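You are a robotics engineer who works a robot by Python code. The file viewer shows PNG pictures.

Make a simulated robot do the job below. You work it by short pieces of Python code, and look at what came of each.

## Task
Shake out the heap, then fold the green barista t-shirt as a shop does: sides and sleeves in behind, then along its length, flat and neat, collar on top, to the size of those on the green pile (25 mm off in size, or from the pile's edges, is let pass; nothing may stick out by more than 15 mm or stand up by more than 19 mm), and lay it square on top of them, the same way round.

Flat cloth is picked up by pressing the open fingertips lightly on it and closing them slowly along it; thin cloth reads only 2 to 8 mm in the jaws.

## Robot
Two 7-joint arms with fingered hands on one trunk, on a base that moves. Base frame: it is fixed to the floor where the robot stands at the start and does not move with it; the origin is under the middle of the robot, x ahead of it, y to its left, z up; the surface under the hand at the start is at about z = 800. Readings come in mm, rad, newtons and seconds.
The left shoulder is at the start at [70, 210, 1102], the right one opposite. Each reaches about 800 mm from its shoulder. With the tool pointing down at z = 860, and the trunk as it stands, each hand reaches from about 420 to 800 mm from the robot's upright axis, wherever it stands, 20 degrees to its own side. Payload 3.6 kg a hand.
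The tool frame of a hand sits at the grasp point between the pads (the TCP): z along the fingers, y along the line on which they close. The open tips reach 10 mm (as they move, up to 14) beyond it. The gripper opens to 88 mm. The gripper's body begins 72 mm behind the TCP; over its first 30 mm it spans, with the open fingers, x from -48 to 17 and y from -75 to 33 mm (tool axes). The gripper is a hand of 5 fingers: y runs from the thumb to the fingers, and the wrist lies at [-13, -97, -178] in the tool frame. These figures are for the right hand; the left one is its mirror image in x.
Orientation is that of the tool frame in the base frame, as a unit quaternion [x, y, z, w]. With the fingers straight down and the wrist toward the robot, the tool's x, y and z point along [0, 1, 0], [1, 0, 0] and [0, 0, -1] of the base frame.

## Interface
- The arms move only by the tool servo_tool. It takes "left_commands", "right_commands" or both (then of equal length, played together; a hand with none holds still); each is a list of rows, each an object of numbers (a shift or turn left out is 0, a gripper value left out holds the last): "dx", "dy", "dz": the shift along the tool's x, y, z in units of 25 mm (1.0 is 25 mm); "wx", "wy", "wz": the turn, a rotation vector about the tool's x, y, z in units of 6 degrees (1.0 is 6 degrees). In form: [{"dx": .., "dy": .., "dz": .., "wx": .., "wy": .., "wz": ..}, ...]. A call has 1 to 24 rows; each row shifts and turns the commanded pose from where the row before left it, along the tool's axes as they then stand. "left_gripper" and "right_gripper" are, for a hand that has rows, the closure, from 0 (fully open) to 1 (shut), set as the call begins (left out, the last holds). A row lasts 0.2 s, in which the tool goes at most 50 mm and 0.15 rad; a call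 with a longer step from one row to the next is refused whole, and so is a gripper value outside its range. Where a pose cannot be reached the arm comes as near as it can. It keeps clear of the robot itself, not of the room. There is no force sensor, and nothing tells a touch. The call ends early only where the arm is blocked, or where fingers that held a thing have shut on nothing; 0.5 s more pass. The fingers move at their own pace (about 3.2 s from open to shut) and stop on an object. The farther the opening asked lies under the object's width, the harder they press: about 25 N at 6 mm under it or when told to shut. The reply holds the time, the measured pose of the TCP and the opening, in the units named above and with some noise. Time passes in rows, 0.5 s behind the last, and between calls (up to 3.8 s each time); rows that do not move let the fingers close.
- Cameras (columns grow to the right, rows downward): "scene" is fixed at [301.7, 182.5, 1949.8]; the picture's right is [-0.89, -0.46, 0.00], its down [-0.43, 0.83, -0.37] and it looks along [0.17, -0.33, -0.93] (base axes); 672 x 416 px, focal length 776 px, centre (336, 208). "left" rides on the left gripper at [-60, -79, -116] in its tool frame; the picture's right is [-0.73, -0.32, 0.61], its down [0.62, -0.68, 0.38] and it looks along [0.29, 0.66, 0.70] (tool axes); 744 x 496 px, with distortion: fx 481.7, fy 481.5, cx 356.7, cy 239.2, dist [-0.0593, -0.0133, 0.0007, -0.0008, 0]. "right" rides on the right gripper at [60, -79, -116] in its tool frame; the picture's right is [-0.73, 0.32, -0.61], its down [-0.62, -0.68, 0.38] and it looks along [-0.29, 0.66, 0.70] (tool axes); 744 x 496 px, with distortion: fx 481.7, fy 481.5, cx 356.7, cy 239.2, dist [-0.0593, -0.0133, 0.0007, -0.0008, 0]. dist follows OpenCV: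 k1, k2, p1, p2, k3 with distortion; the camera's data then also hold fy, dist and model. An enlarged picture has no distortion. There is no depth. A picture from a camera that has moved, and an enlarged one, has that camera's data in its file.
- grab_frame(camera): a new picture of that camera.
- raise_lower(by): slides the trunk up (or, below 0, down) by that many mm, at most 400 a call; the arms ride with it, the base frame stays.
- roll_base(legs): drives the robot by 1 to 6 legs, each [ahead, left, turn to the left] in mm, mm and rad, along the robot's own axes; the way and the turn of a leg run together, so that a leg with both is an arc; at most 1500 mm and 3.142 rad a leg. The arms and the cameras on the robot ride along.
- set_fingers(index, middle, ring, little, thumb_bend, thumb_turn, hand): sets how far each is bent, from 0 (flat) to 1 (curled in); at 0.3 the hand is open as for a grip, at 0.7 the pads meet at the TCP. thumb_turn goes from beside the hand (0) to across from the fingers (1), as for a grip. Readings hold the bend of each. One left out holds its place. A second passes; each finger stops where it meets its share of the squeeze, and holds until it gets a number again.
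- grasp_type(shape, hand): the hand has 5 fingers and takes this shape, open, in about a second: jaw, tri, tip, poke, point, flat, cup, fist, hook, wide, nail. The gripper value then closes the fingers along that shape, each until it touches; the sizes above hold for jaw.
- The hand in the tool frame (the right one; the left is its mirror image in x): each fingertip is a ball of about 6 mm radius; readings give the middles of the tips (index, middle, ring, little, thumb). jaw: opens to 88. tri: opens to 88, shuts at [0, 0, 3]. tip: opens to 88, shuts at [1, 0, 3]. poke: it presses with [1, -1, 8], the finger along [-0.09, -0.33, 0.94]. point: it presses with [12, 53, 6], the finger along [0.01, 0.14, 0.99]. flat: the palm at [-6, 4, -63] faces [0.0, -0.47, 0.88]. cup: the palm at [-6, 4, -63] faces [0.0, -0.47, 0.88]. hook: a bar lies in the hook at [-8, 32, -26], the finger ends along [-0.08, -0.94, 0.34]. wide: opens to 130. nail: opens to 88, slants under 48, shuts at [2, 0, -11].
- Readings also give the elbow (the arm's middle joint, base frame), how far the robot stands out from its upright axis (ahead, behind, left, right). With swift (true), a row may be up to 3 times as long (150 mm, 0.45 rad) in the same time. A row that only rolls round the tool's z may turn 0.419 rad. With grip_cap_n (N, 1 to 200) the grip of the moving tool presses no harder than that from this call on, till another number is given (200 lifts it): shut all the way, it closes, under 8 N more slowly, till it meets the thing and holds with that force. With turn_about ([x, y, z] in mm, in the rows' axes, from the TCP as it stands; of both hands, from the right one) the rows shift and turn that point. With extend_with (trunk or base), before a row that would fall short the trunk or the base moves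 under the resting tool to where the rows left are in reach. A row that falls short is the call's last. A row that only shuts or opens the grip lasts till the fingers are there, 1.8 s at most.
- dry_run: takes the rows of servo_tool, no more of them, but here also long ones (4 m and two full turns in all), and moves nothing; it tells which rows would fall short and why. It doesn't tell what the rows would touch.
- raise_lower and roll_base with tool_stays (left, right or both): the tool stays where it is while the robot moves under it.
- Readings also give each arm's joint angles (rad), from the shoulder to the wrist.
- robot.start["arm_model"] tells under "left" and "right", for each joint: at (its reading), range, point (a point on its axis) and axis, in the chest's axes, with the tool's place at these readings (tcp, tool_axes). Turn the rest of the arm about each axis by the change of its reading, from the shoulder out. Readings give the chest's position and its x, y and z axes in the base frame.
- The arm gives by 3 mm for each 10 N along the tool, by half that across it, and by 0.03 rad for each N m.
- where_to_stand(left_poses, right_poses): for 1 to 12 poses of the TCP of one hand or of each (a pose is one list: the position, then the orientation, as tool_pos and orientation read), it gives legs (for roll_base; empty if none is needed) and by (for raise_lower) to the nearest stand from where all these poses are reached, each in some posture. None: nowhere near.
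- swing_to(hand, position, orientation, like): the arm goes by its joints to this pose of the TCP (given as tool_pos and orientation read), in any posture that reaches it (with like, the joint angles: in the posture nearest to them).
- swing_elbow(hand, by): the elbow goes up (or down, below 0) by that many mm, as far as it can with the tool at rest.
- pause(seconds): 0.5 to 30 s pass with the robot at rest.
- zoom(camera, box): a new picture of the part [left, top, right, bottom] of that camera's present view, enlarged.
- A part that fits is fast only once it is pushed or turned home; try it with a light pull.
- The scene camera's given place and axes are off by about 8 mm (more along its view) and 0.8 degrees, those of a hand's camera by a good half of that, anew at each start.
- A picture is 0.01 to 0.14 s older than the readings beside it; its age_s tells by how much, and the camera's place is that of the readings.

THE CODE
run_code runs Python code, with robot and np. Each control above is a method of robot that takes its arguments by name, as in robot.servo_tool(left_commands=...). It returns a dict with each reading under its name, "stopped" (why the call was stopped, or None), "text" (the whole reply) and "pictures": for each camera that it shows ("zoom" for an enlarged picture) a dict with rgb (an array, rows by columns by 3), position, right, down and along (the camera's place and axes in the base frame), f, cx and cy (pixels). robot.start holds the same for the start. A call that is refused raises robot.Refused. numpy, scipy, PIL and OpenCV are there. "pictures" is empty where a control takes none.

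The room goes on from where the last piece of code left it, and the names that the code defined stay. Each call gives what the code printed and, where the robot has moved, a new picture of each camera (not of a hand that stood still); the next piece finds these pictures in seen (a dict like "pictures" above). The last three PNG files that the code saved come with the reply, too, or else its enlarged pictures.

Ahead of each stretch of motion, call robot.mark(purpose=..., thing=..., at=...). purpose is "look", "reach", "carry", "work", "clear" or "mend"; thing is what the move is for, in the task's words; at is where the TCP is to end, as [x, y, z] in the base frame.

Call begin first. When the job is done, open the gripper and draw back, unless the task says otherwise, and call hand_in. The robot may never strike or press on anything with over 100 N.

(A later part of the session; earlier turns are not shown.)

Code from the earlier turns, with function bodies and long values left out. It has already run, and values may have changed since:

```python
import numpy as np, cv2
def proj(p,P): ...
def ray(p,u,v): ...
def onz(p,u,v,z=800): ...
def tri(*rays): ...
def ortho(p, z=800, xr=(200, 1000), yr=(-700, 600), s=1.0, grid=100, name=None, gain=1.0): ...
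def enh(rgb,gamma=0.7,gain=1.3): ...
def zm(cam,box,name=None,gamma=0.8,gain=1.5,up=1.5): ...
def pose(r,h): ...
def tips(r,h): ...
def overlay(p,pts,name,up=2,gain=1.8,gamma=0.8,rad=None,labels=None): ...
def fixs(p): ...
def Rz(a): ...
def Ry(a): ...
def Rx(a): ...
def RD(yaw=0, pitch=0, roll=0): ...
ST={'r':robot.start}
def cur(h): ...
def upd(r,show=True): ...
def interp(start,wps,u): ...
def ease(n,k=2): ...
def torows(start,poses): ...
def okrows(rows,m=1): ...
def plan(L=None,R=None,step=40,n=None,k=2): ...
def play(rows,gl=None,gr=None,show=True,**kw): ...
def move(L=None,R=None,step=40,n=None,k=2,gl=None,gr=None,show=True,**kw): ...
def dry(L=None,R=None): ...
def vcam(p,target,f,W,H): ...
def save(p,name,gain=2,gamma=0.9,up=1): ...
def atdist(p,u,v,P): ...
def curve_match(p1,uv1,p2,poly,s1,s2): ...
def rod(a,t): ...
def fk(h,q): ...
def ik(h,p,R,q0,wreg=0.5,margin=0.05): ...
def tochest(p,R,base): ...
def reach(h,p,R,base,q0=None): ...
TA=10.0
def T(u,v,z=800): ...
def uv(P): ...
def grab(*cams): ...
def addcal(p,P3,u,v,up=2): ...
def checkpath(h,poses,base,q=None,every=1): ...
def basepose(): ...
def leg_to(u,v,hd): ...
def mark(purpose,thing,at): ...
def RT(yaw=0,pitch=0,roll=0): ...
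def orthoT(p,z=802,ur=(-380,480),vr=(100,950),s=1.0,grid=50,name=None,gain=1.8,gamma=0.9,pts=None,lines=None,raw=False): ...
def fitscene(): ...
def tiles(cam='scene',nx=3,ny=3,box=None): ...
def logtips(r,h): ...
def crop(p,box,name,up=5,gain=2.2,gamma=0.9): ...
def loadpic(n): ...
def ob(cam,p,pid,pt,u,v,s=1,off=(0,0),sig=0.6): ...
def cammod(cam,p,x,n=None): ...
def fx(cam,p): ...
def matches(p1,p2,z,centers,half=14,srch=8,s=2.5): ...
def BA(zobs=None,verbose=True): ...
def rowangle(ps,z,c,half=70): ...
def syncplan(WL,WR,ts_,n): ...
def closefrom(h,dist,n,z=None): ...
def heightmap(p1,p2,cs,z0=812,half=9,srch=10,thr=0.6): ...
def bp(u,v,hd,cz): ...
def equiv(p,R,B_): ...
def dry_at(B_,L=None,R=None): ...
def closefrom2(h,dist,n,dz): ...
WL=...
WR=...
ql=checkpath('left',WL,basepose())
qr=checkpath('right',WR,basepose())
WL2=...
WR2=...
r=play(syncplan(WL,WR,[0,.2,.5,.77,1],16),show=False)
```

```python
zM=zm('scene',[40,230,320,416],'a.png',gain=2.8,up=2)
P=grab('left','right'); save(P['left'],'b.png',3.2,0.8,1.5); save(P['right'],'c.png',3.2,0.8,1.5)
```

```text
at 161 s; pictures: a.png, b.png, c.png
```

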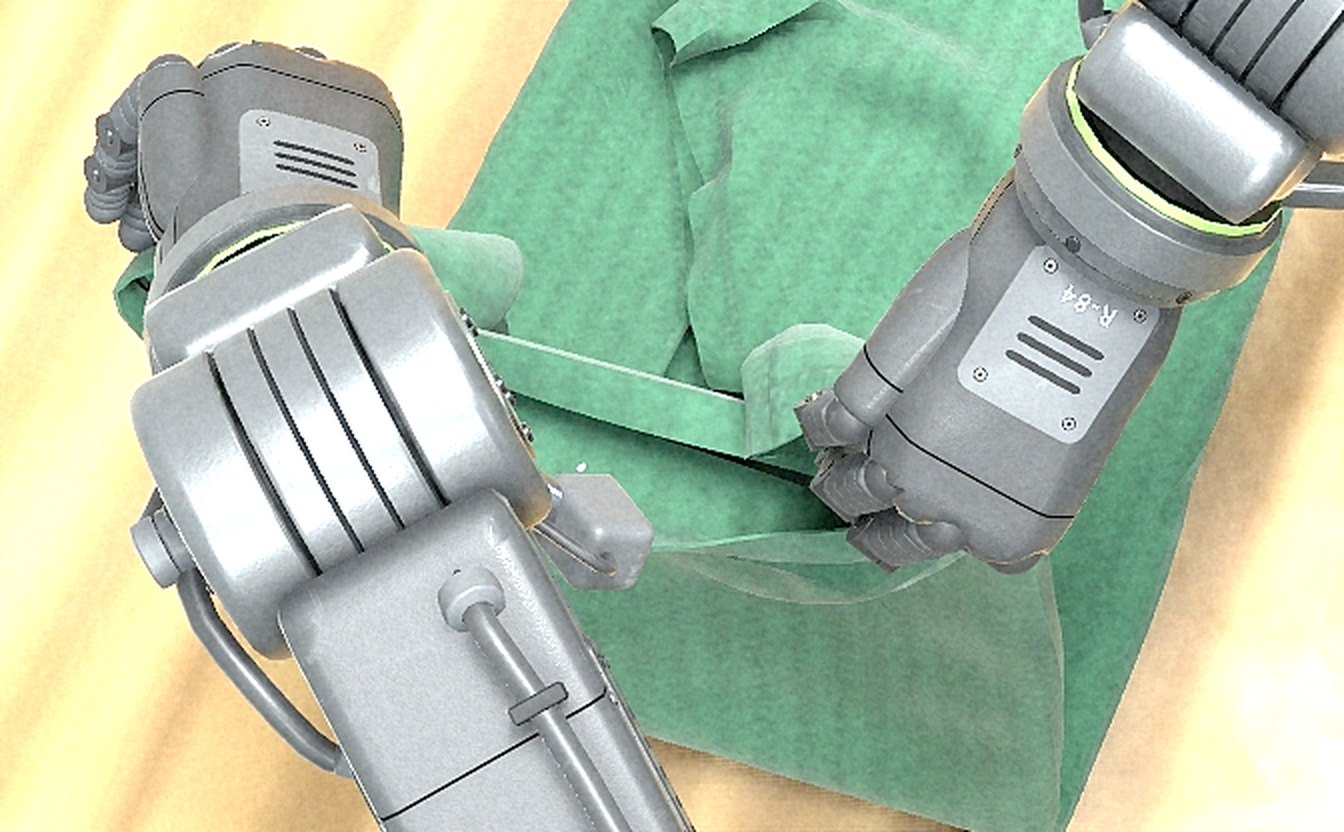

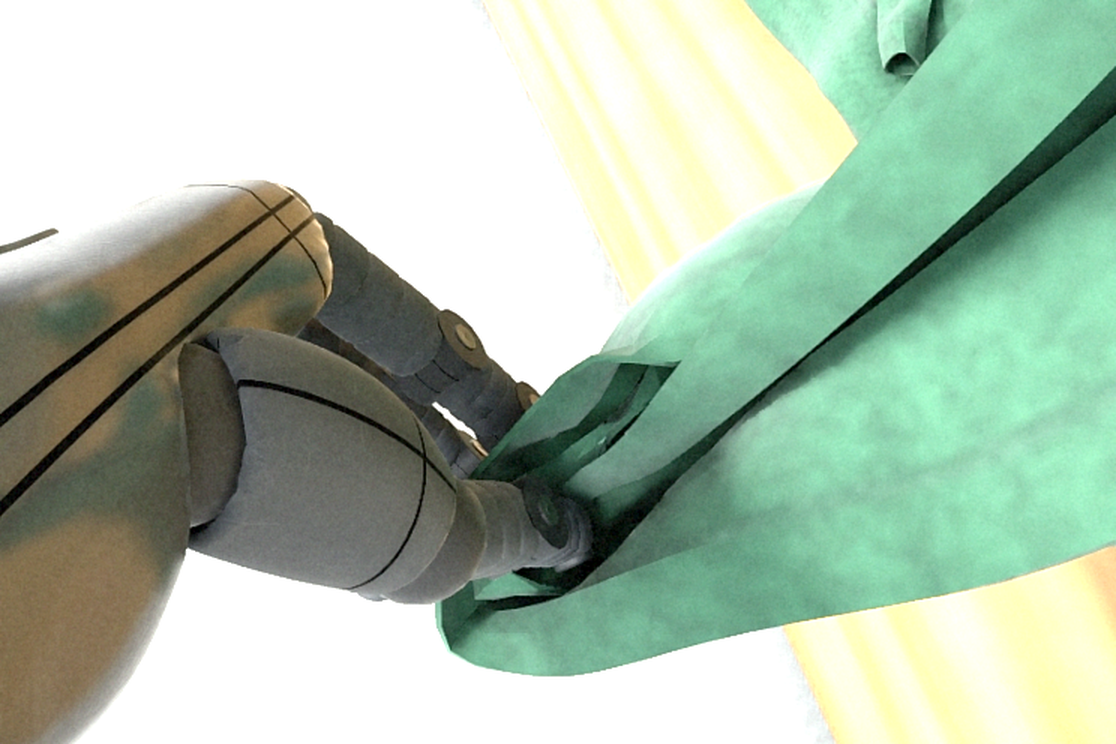

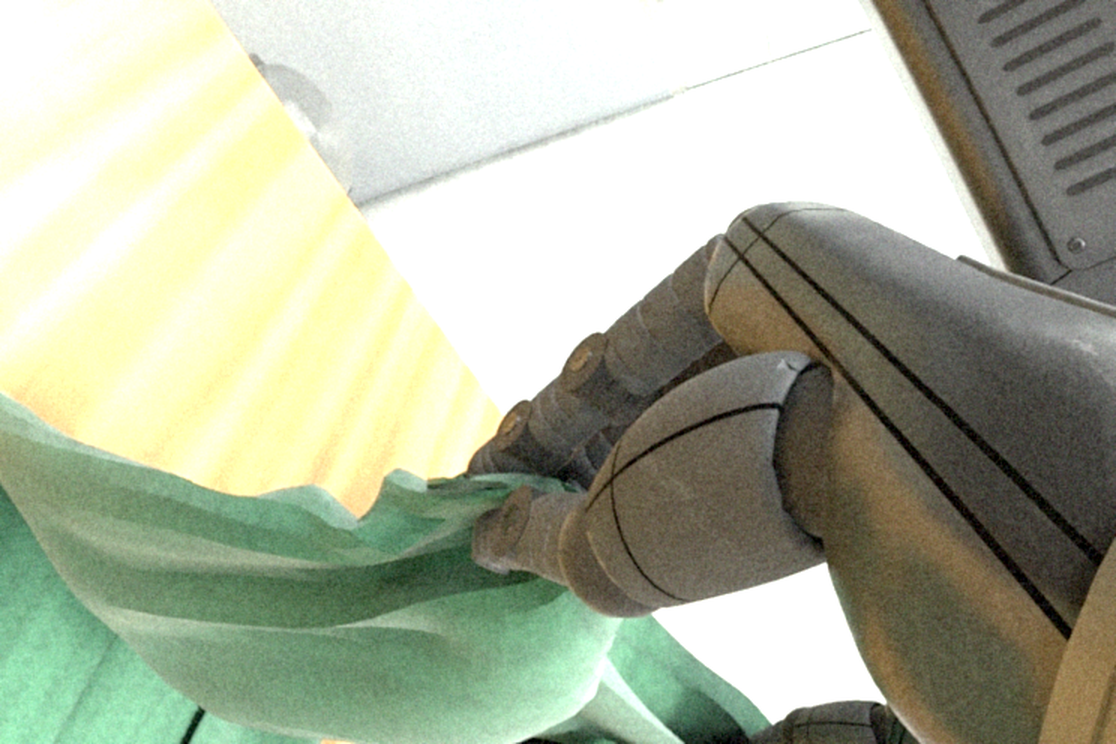

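```python
mark('work','green t-shirt: fold it along its length',T(266,473,838))
r=upd(robot.roll_base(legs=[leg_to(250,-20,TA-12)],tool_stays='both')); print(uv(np.array([*basepose()[:2],0])),basepose())
for h in ('left','right'): logtips(r,h)
WL2=[(T(92,680,1034),RT(-78,-8,30)),(T(168,678,967),RT(-80,-12,23)),(T(232,677,888),RT(-81,-15,18)),(T(262,677,838),RT(-82,-17,15))]
WR2=[(T(92,477,1038),RT(87,10,-20)),(T(170,475,970),RT(88,15,-13)),(T(236,474,890),RT(89,20,-6)),(T(266,473,838),RT(90,24,-2))]
checkpath('left',WL2,basepose()); checkpath('right',WR2,basepose())
```

```text
t 166.6 stopped None
  left [676.0, 99.9, 1054.4] [0.938, 0.188, 0.277, -0.094] open 0.0 elbow [289.0, 200.0, 1118.0] q [1.805, 1.025, -1.442, 1.302, 1.716, -1.138, -1.054]
  right [477.0, 66.8, 1061.2] [-0.037, 0.976, 0.068, 0.204] open 0.0 elbow [356.0, -333.0, 1148.0] q [1.827, -0.37, -1.346, 1.051, 1.532, -0.958, -0.326]
  base [25.3, -246.9, -0.036] chest [26.8, -245.1, 1071.7]
[247.54233311 -17.95809891   0.        ] (25.3, -246.9, np.float64(-2.0626480624709633), 1071.7)
left open 0.0 tips [[-4.9, 5.4, 3.5], [11.5, 2.1, 4.7], [22.6, -0.8, 1.8], [36.4, 0.3, -9.7], [-0.3, -8.6, 4.4]] uvz [  19.   683.1 1054.4]
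right open 0.0 tips [[6.4, 4.1, 3.5], [-10.8, 3.6, 5.3], [-23.1, -1.8, 0.5], [-35.2, 0.0, -10.1], [-2.5, -6.6, 2.7]] uvz [  17.   481.4 1061.2]
left [ 686.   27. 1034.] [ 1.79  0.86 -1.49  1.28  1.67 -1.16 -0.93] 0.0 0.0 [ 324.  167. 1124.]
left [697. -48. 967.] [ 1.71  0.66 -1.55  1.19  1.65 -1.15 -0.83] 0.0 0.0 [ 363.  118. 1109.]
left [ 707. -111.  888.] [ 1.6   0.45 -1.6   1.01  1.64 -1.1  -0.8 ] 0.0 0.0 [ 392.   59. 1079.]
left [ 712. -140.  838.] [ 1.51  0.3  -1.61  0.81  1.65 -1.09 -0.86] 0.0 0.0 [ 404.   14. 1055.]
right [ 486.   -8. 1038.] [ 1.7  -0.09 -1.34  1.36  1.56 -0.93 -0.32] 0.0 0.0 [ 386. -414. 1120.]
right [497. -85. 970.] [ 1.48  0.17 -1.33  1.55  1.65 -0.88 -0.48] 0.0 0.0 [ 391. -495. 1053.]
right [ 508. -150.  890.] [ 1.23  0.34 -1.26  1.54  1.83 -0.91 -0.81] 0.0 0.0 [ 367. -544.  983.]
right [ 512. -180.  838.] [ 1.09  0.37 -1.2   1.43  1.95 -0.98 -1.06] 0.0 0.0 [ 349. -553.  944.]
at 167 s; pictures: scene
```

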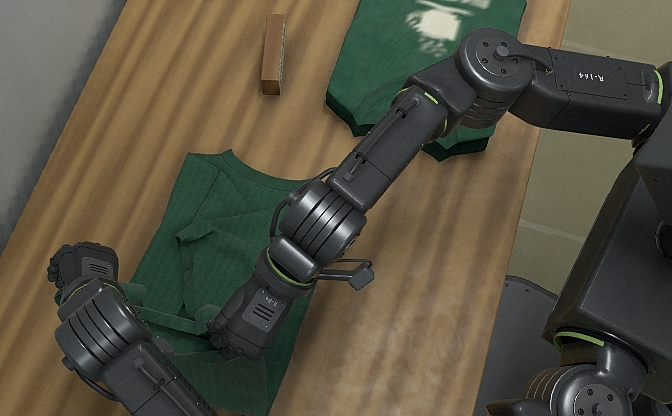

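```python
WR2=[(T(92,477,1038),RT(87,9,-20)),(T(170,475,970),RT(88,12,-13)),(T(236,474,890),RT(88,15,-7)),(T(266,473,838),RT(88,18,-4))]
r=play(syncplan(WL2,WR2,[0,.22,.5,.8,1],15)); 
for h in ('left','right'): logtips(r,h)
ts=tiles(nx=2,ny=2)
orthoT(ts,ur=(-100,500),vr=(380,800),s=2,name='a.png',z=815)
```

```text
t 171.2 stopped None
  left [712.1, -142.6, 838.6] [0.971, 0.134, 0.105, -0.168] open 0.0 elbow [403.0, 19.0, 1054.0] q [1.511, 0.325, -1.574, 0.859, 1.604, -1.103, -0.822]
  right [511.6, -182.7, 838.5] [-0.063, 0.985, 0.157, 0.024] open 0.0 elbow [362.0, -569.0, 989.0] q [1.271, 0.417, -1.438, 1.534, 1.958, -0.812, -0.935]
  base [25.3, -246.8, -0.036] chest [27.4, -247.6, 1071.5]
left open 0.0 tips [[-4.9, 5.4, 3.5], [11.5, 2.1, 4.7], [22.6, -0.8, 1.8], [36.4, 0.3, -9.7], [-0.3, -8.6, 4.4]] uvz [264.1 676.5 838.6]
right open 0.0 tips [[6.4, 4.1, 3.5], [-10.8, 3.6, 5.3], [-23.1, -1.8, 0.5], [-35.2, 0.0, -10.1], [-2.5, -6.6, 2.7]] uvz [268.8 472.1 838.5]
at 174 s; pictures: scene, right, left, a.png
```

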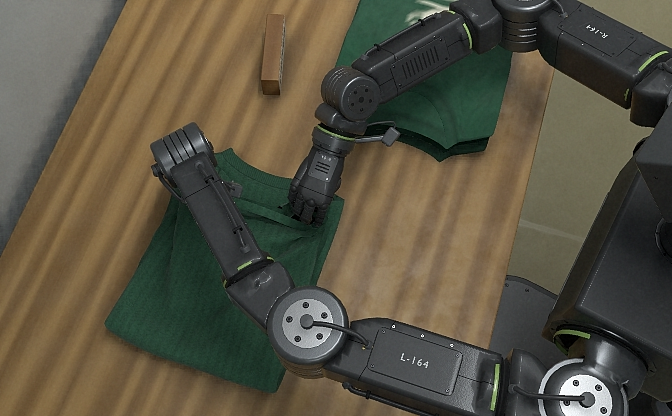

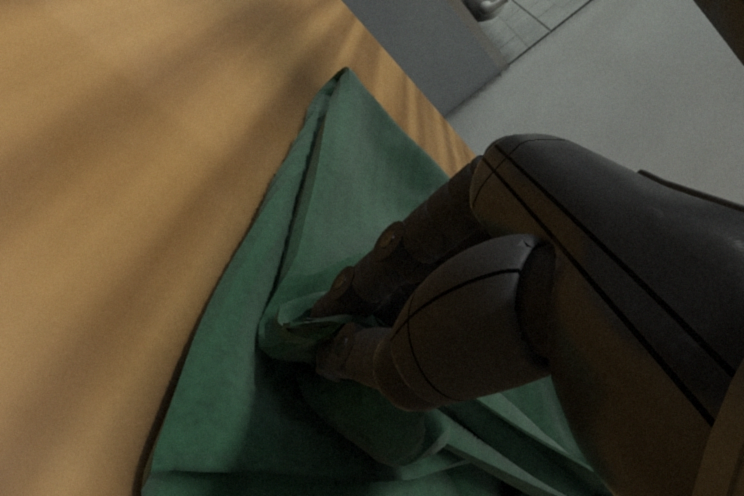

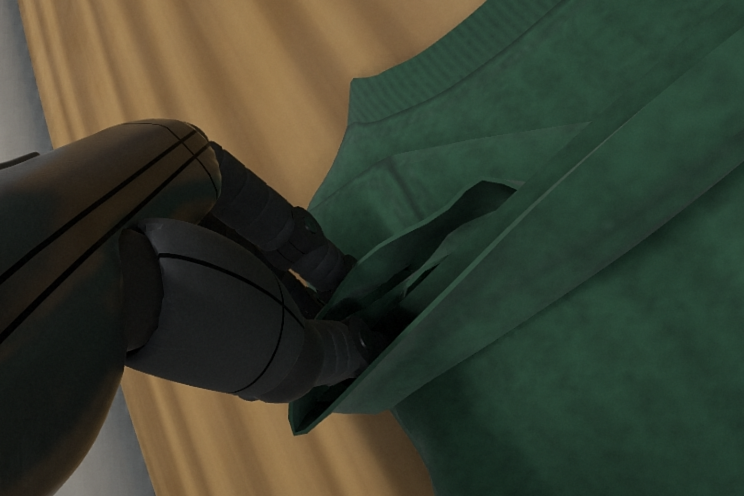

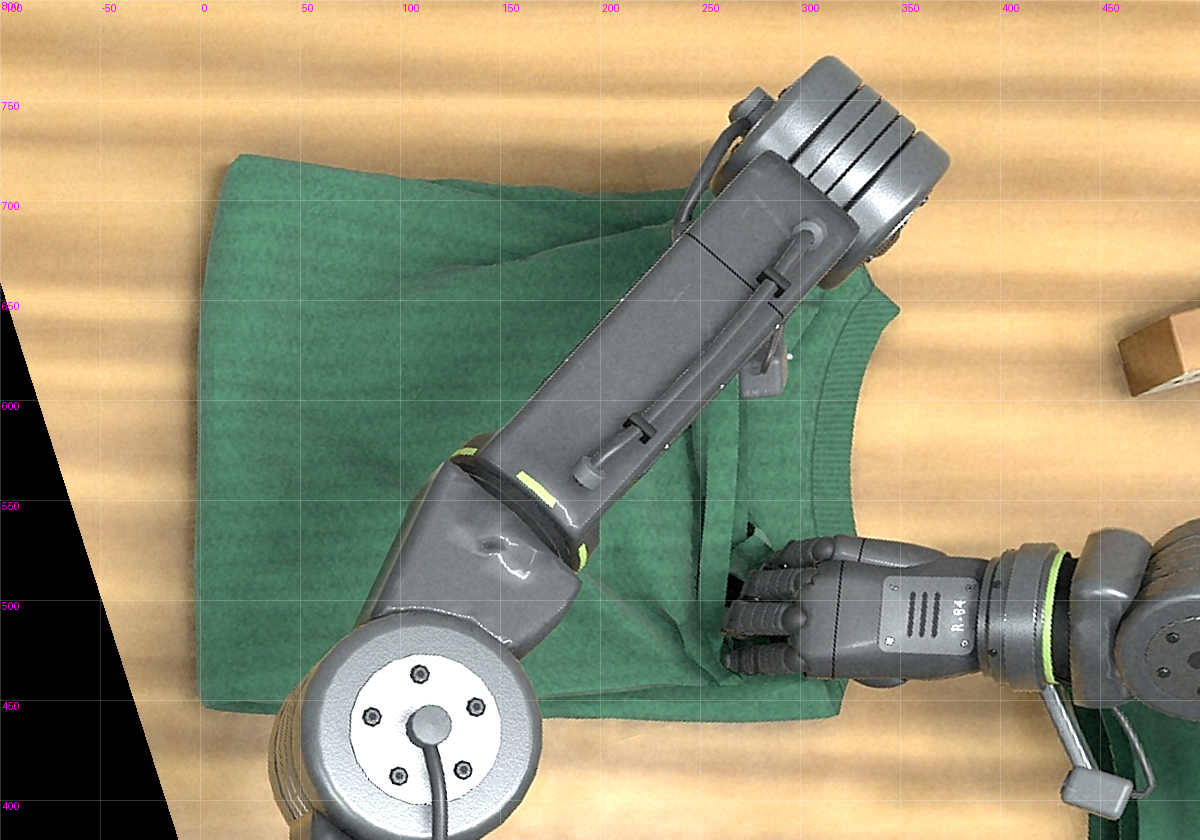

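```python
V_N=grab(); rN=ST['r']
print(uv(rN['left_tool_pos']),uv(rN['right_tool_pos']),rN['time_s'])
zN=zm('scene',[200,160,350,270],'a.png',gain=2.8,up=2)
save(V_N['left'],'b.png',3.2,0.8,1.6); save(V_N['right'],'c.png',3.2,0.8,1.6)
```

```text
[264.0884529  676.51937078 838.6       ] [268.76278417 472.10212438 838.5       ] 171.2
at 176 s; pictures: a.png, b.png, c.png
```

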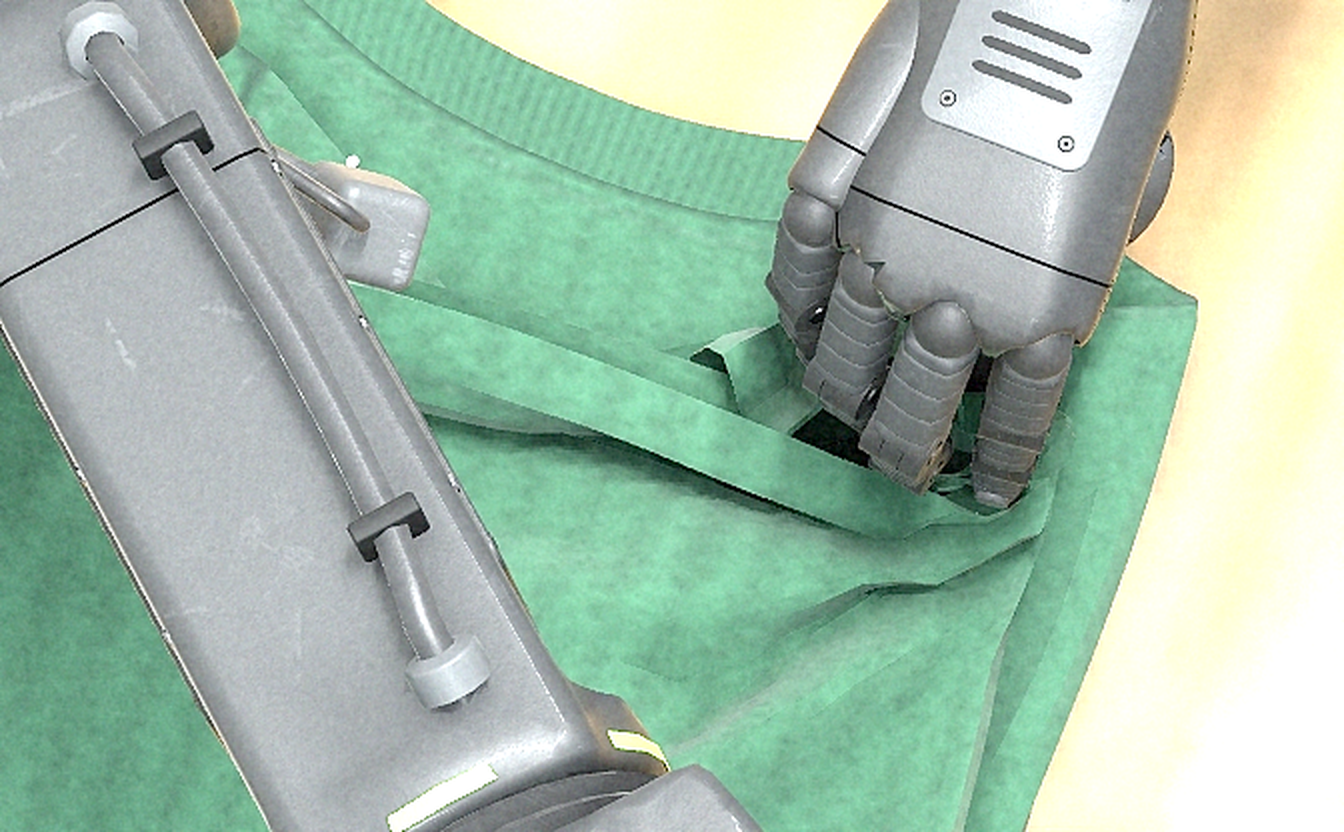

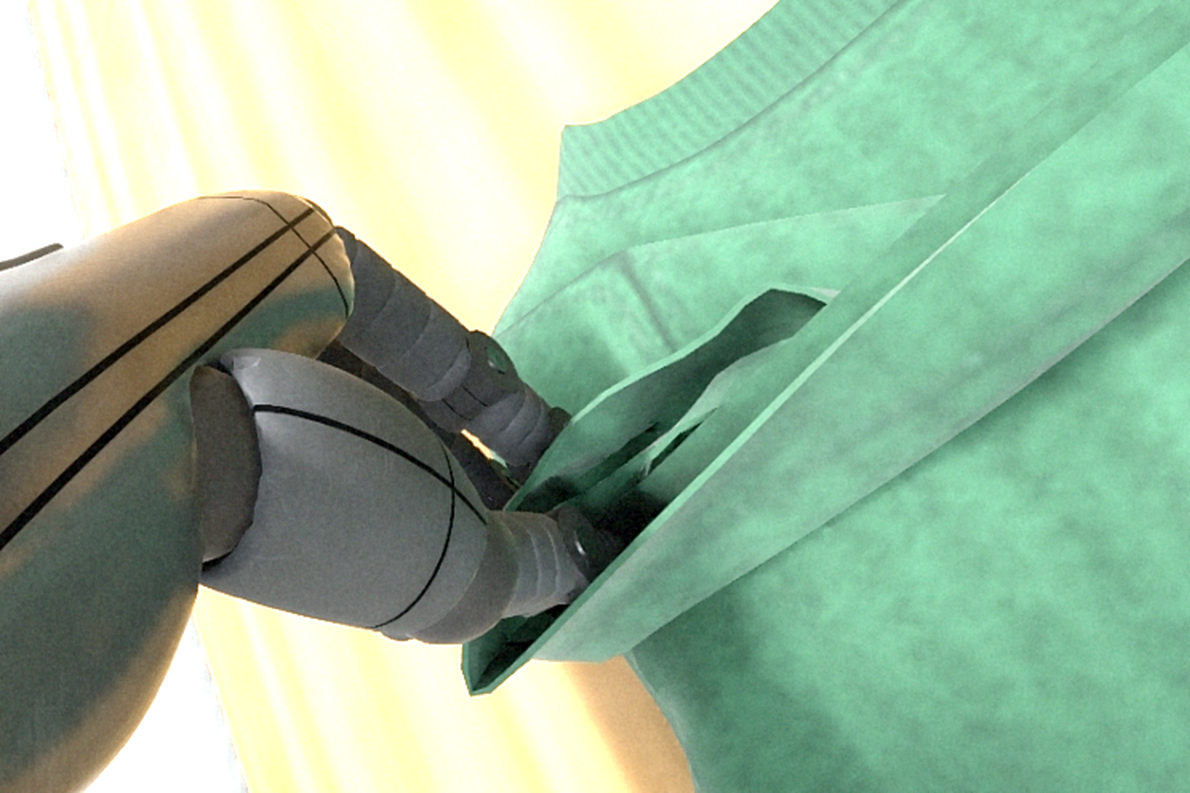

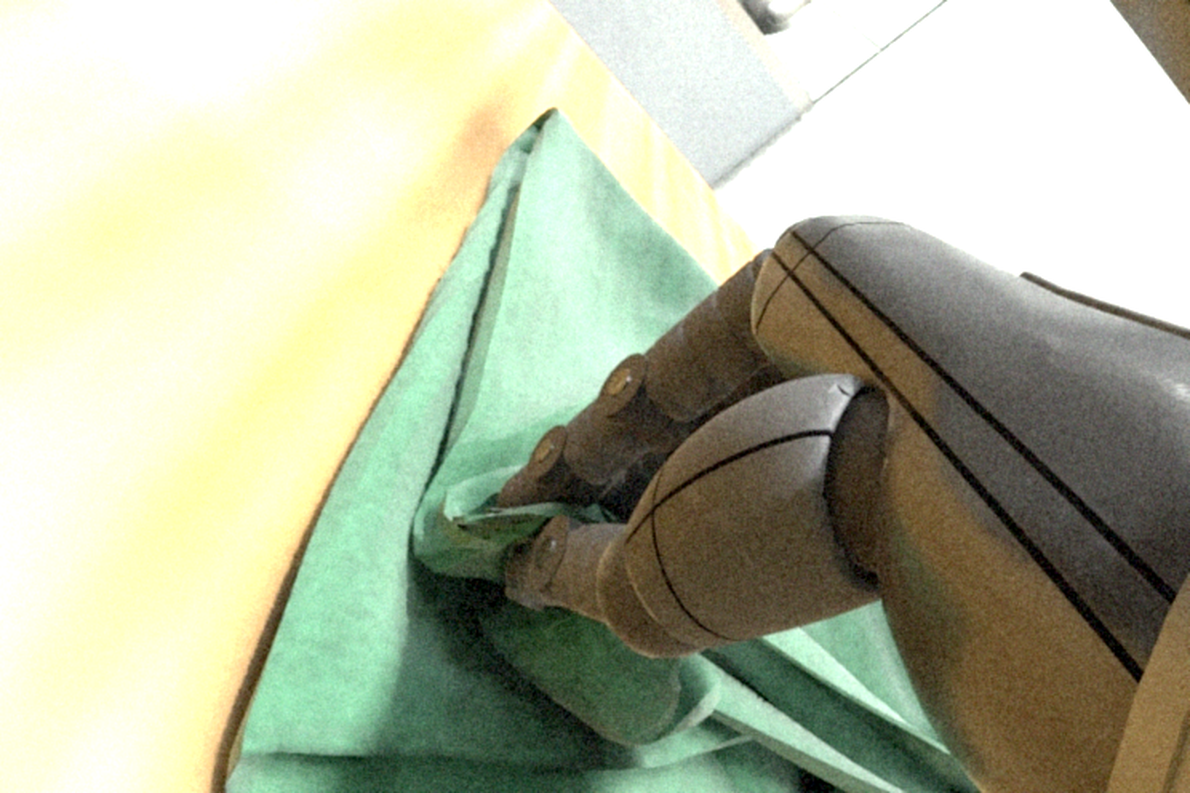

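```python
WL=[(T(266,677,838),RT(-80,-8,16)),(T(288,677,835),RT(-78,2,17)),(T(316,677,835),RT(-76,6,19)),(T(322,668,890),RT(-72,0,22))]
WR=[(T(270,472,838),RT(88,9,-4)),(T(292,472,835),RT(88,-1,-3)),(T(320,472,835),RT(88,-6,-3)),(T(330,472,890),RT(88,0,-4))]
checkpath('left',WL,basepose()); checkpath('right',WR,basepose())
rows=syncplan(WL,WR,[0,.2,.45,.72,1],13)
for h in rows: rows[h]=[{}]*2+rows[h]
mark('clear','green t-shirt (let go of the hem)',WR[-1][0])
r=play(rows,gl=0.72,gr=0.72); logtips(r,'right'); logtips(r,'left')
zO=zm('scene',[150,130,370,300],'a.png',gain=2.8,up=2)
```

```text
left [ 713. -144.  838.] [ 1.46  0.41 -1.52  0.96  1.62 -0.97 -0.8 ] 0.0 0.0 [ 395.   46. 1041.]
left [ 717. -166.  835.] [ 1.4   0.46 -1.47  1.05  1.62 -0.8  -0.74] 0.0 0.0 [ 389.   61. 1026.]
left [ 722. -194.  835.] [ 1.39  0.43 -1.49  1.08  1.54 -0.69 -0.62] 0.0 0.0 [ 390.   53. 1022.]
left [ 714. -201.  890.] [ 1.54  0.41 -1.56  1.18  1.38 -0.84 -0.35] 0.0 0.0 [ 396.   47. 1063.]
right [ 512. -184.  838.] [ 1.36  0.37 -1.52  1.51  1.88 -0.87 -0.82] 0.0 0.0 [ 373. -553. 1014.]
right [ 516. -206.  835.] [ 1.45  0.35 -1.59  1.5   1.83 -0.98 -0.73] 0.0 0.0 [ 378. -546. 1037.]
right [ 520. -233.  835.] [ 1.49  0.38 -1.61  1.51  1.81 -1.03 -0.73] 0.0 0.0 [ 377. -555. 1047.]
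right [ 522. -243.  890.] [ 1.52  0.46 -1.52  1.56  1.91 -1.06 -0.77] 0.0 0.0 [ 369. -579. 1061.]
t 180.6 stopped None
  left [713.6, -200.6, 890.1] [0.953, 0.236, 0.185, -0.045] open 23.0 elbow [395.0, 52.0, 1073.0] q [1.578, 0.435, -1.618, 1.213, 1.412, -0.808, -0.325]
  right [522.4, -242.9, 889.8] [-0.069, 0.997, 0.001, 0.034] open 22.5 elbow [369.0, -581.0, 1061.0] q [1.525, 0.459, -1.513, 1.576, 1.892, -1.061, -0.745]
  base [25.3, -246.8, -0.036] chest [27.2, -247.6, 1071.9]
right open 22.5 tips [[5.0, 18.0, 3.0], [-9.6, 18.3, 2.8], [-23.4, 18.6, -0.2], [-35.1, 19.4, -9.9], [-0.1, -18.9, 3.3]] uvz [329.9 472.3 889.8]
left open 23.0 tips [[-5.0, 18.4, 2.7], [9.2, 17.5, 3.3], [23.6, 18.7, 0.8], [34.6, 20.7, -10.0], [0.0, -18.9, 3.7]] uvz [321.5 667.9 890.1]
at 181 s; pictures: scene, right, left, a.png
```

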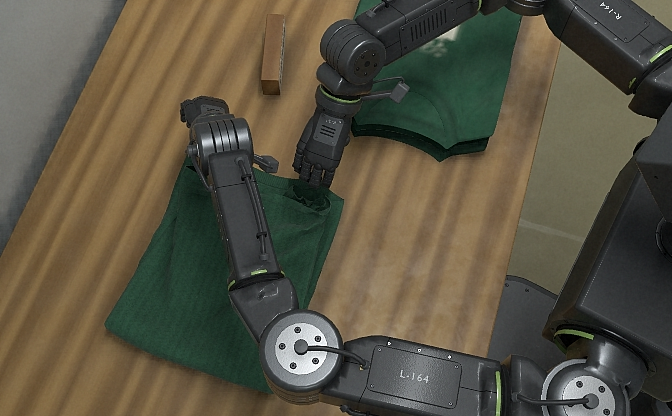

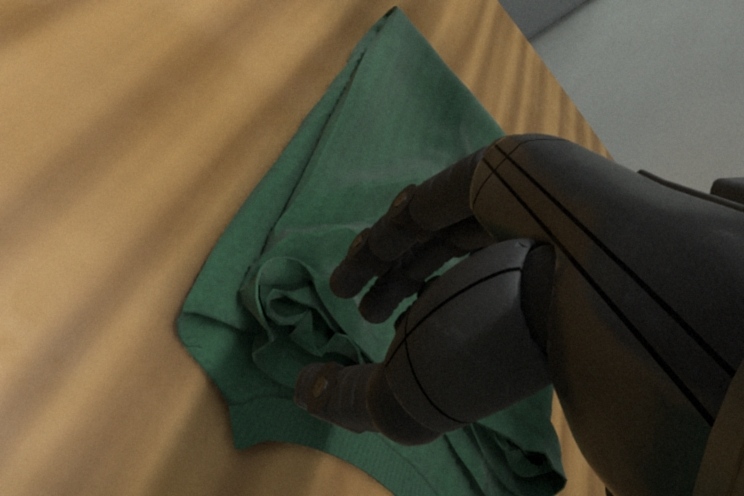

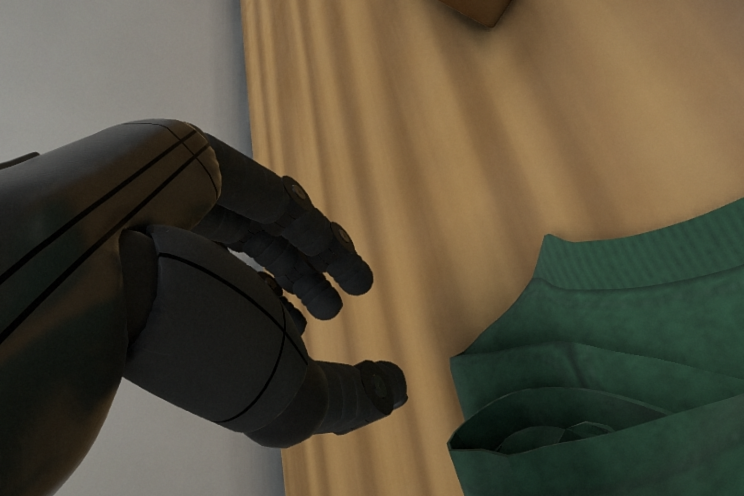

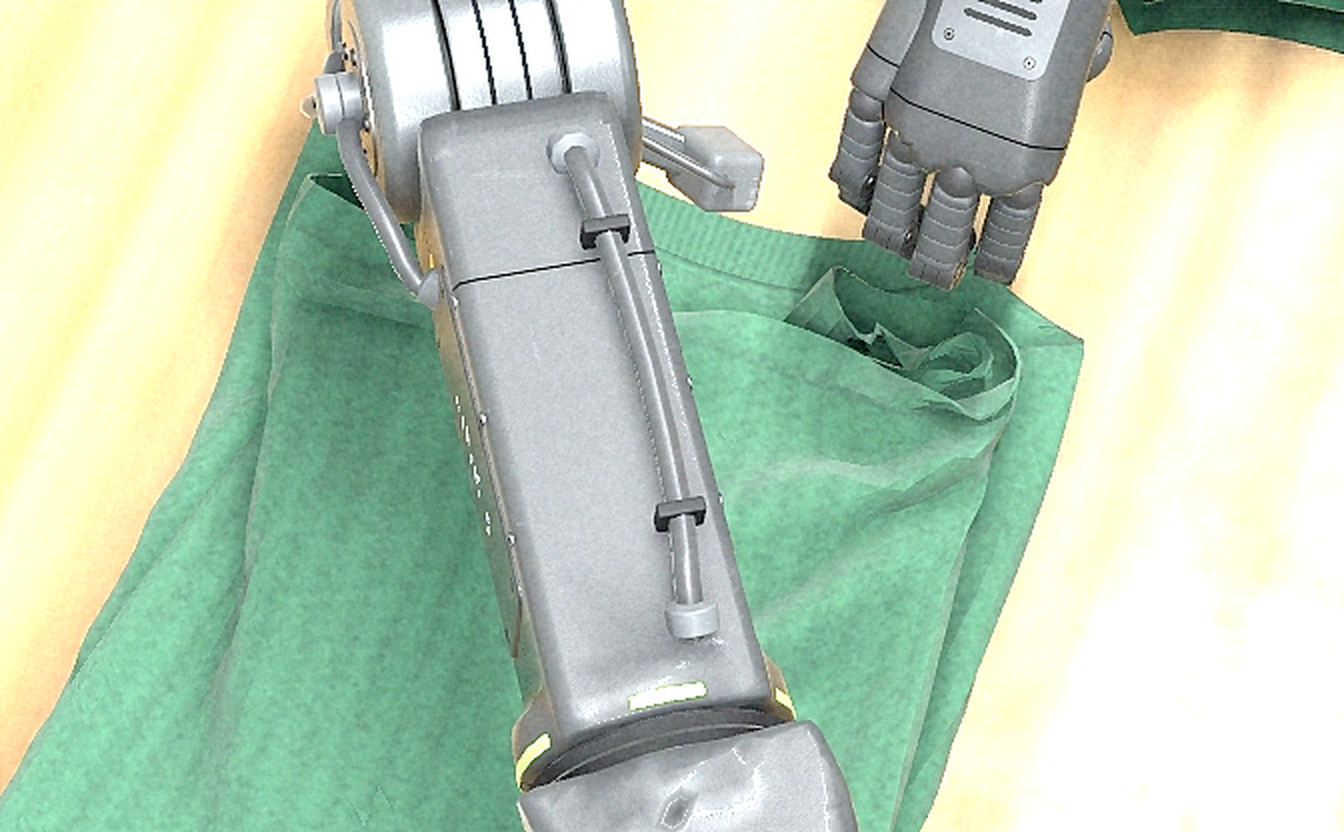

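```python
V_O=grab(); rO=ST['r']
zO1=zm('right',[170,220,400,400],'a.png',gain=3.4,up=1.6)
zO2=zm('scene',[265,160,365,235],'b.png',gain=2.8,up=2)
zO3=zm('right',[400,370,600,496],'c.png',gain=3.4,up=1.6)
zO4=zm('left',[420,300,744,496])
```

```text
at 181 s; pictures: a.png, b.png, c.png
```

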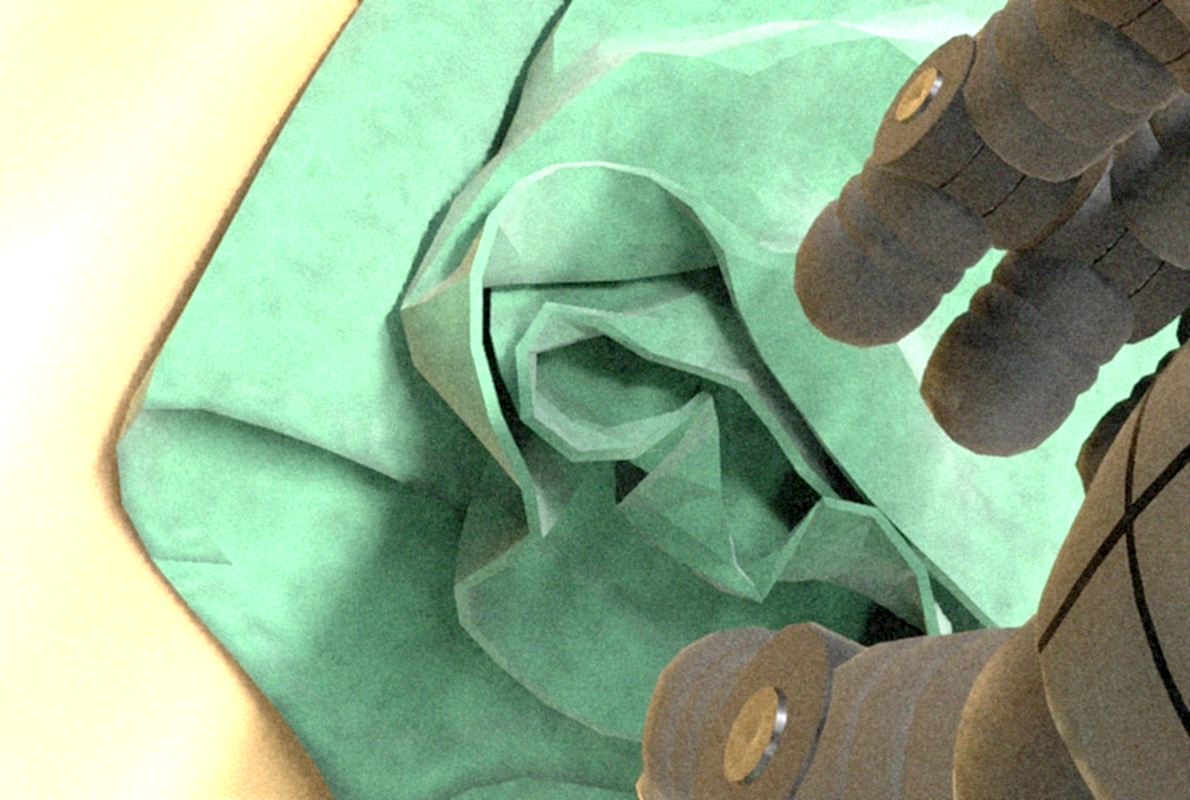

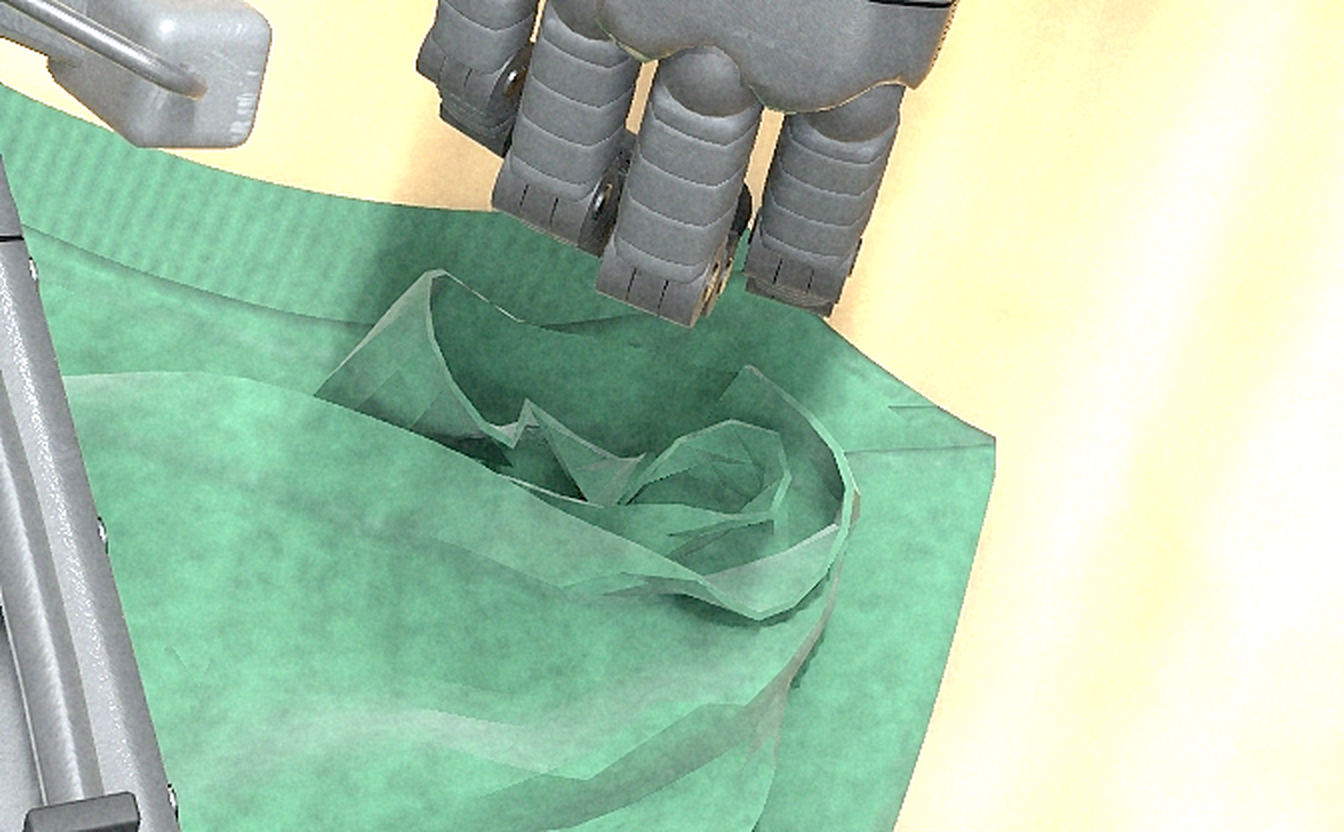

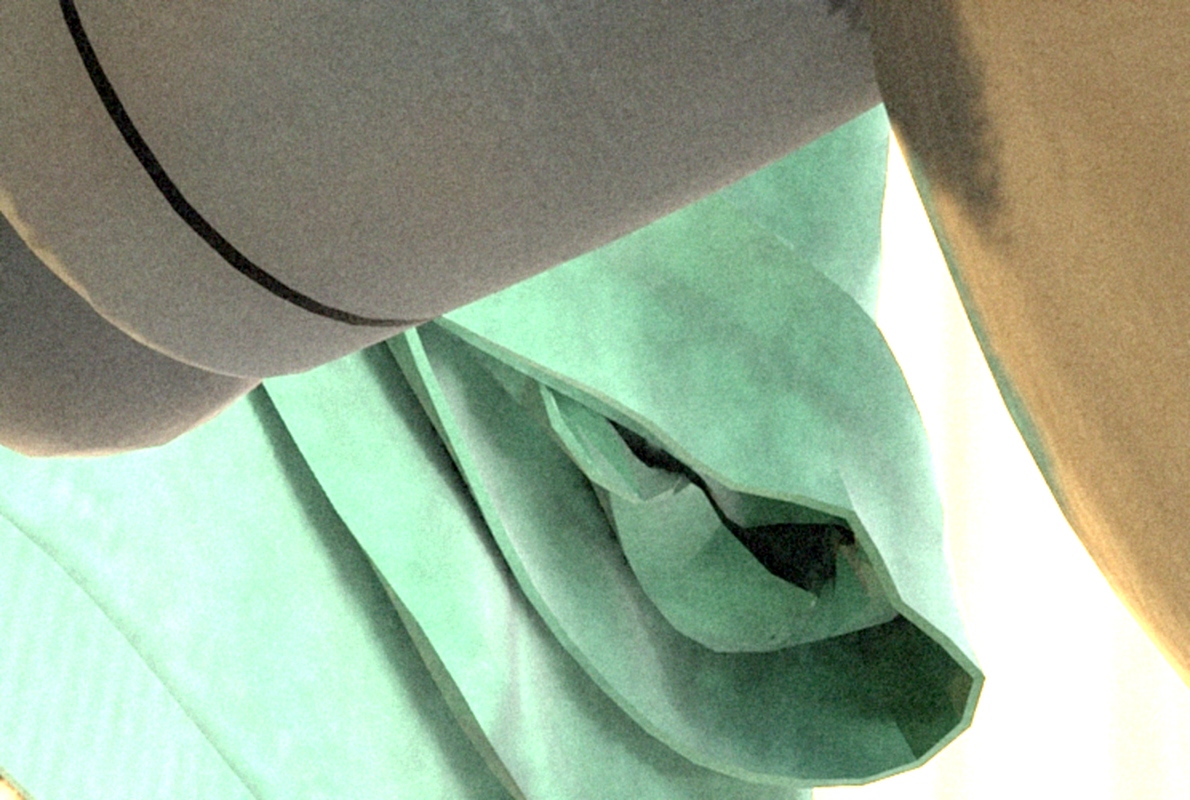

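```python
a=fx('right',zO1); b=fx('scene',zO2)
for n,p1,p2 in [('rim back',(600,162),(762,618)),('rim front',(542,535),(750,366)),('inner1',(547,303),(775,517)),('inner2',(575,460),(735,420)),('spike',(762,600),(527,400)),('spike2',(620,507),(645,455)),('side',(403,310),(852,500)),('shoulder',(120,445),(996,440))]:
    X,e=tri(ray(a,p1[0]/1.6,p1[1]/1.6),ray(b,p2[0]/2,p2[1]/2)); print(n,uv(X).round(1),np.round(e,1))
c=fx('right',zO3); d=fx('left',V_O['left'])
for n,p1,p2 in [('far tip',(983,678),(447,447)),('far top',(852,515),(510,454))]:
    X,e=tri(ray(c,p1[0]/1.6,p1[1]/1.6),ray(d,*p2)); print(n,uv(X).round(1),np.round(e,1))
tsO=tiles(nx=2,ny=2,box=(60,120,400,416))
H=heightmap(fx('right',V_O['right']),fx('scene',zm('scene',[200,170,370,400])),[(u,v) for u in range(20,280,20) for v in range(450,540,15)],z0=820,srch=16,thr=0.55)
print(H.round(0).tolist())
orthoT(tsO,ur=(-50,400),vr=(400,780),s=2.6,name='a.png',z=822,gain=2.2)
save(zO4,'b.png',3.2,0.8,1.6)
```

```text
rim back [278.2 464.9 828.4] [0.4 0.4]
rim front [315.3 478.9 825.4] [0.5 0.5]
inner1 [294.2 468.1 825.7] [0.3 0.3]
inner2 [306.7 478.3 825.7] [0.6 0.6]
spike [303.1 508.3 819.1] [0.5 0.5]
spike2 [301.8 490.3 814.6] [0.4 0.4]
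side [301.8 458.1 820.2] [0.8 0.8]
shoulder [323.  444.1 805. ] [0.2 0.2]
far tip [285.9 692.5 842.3] [0.2 0.2]
far top [279.7 666.  841.7] [0.9 0.9]
[[31.0, 493.0, 825.0], [211.0, 461.0, 830.0], [220.0, 450.0, 820.0], [238.0, 451.0, 818.0], [241.0, 465.0, 821.0], [258.0, 451.0, 817.0]]
at 181 s; pictures: a.png, b.png
```

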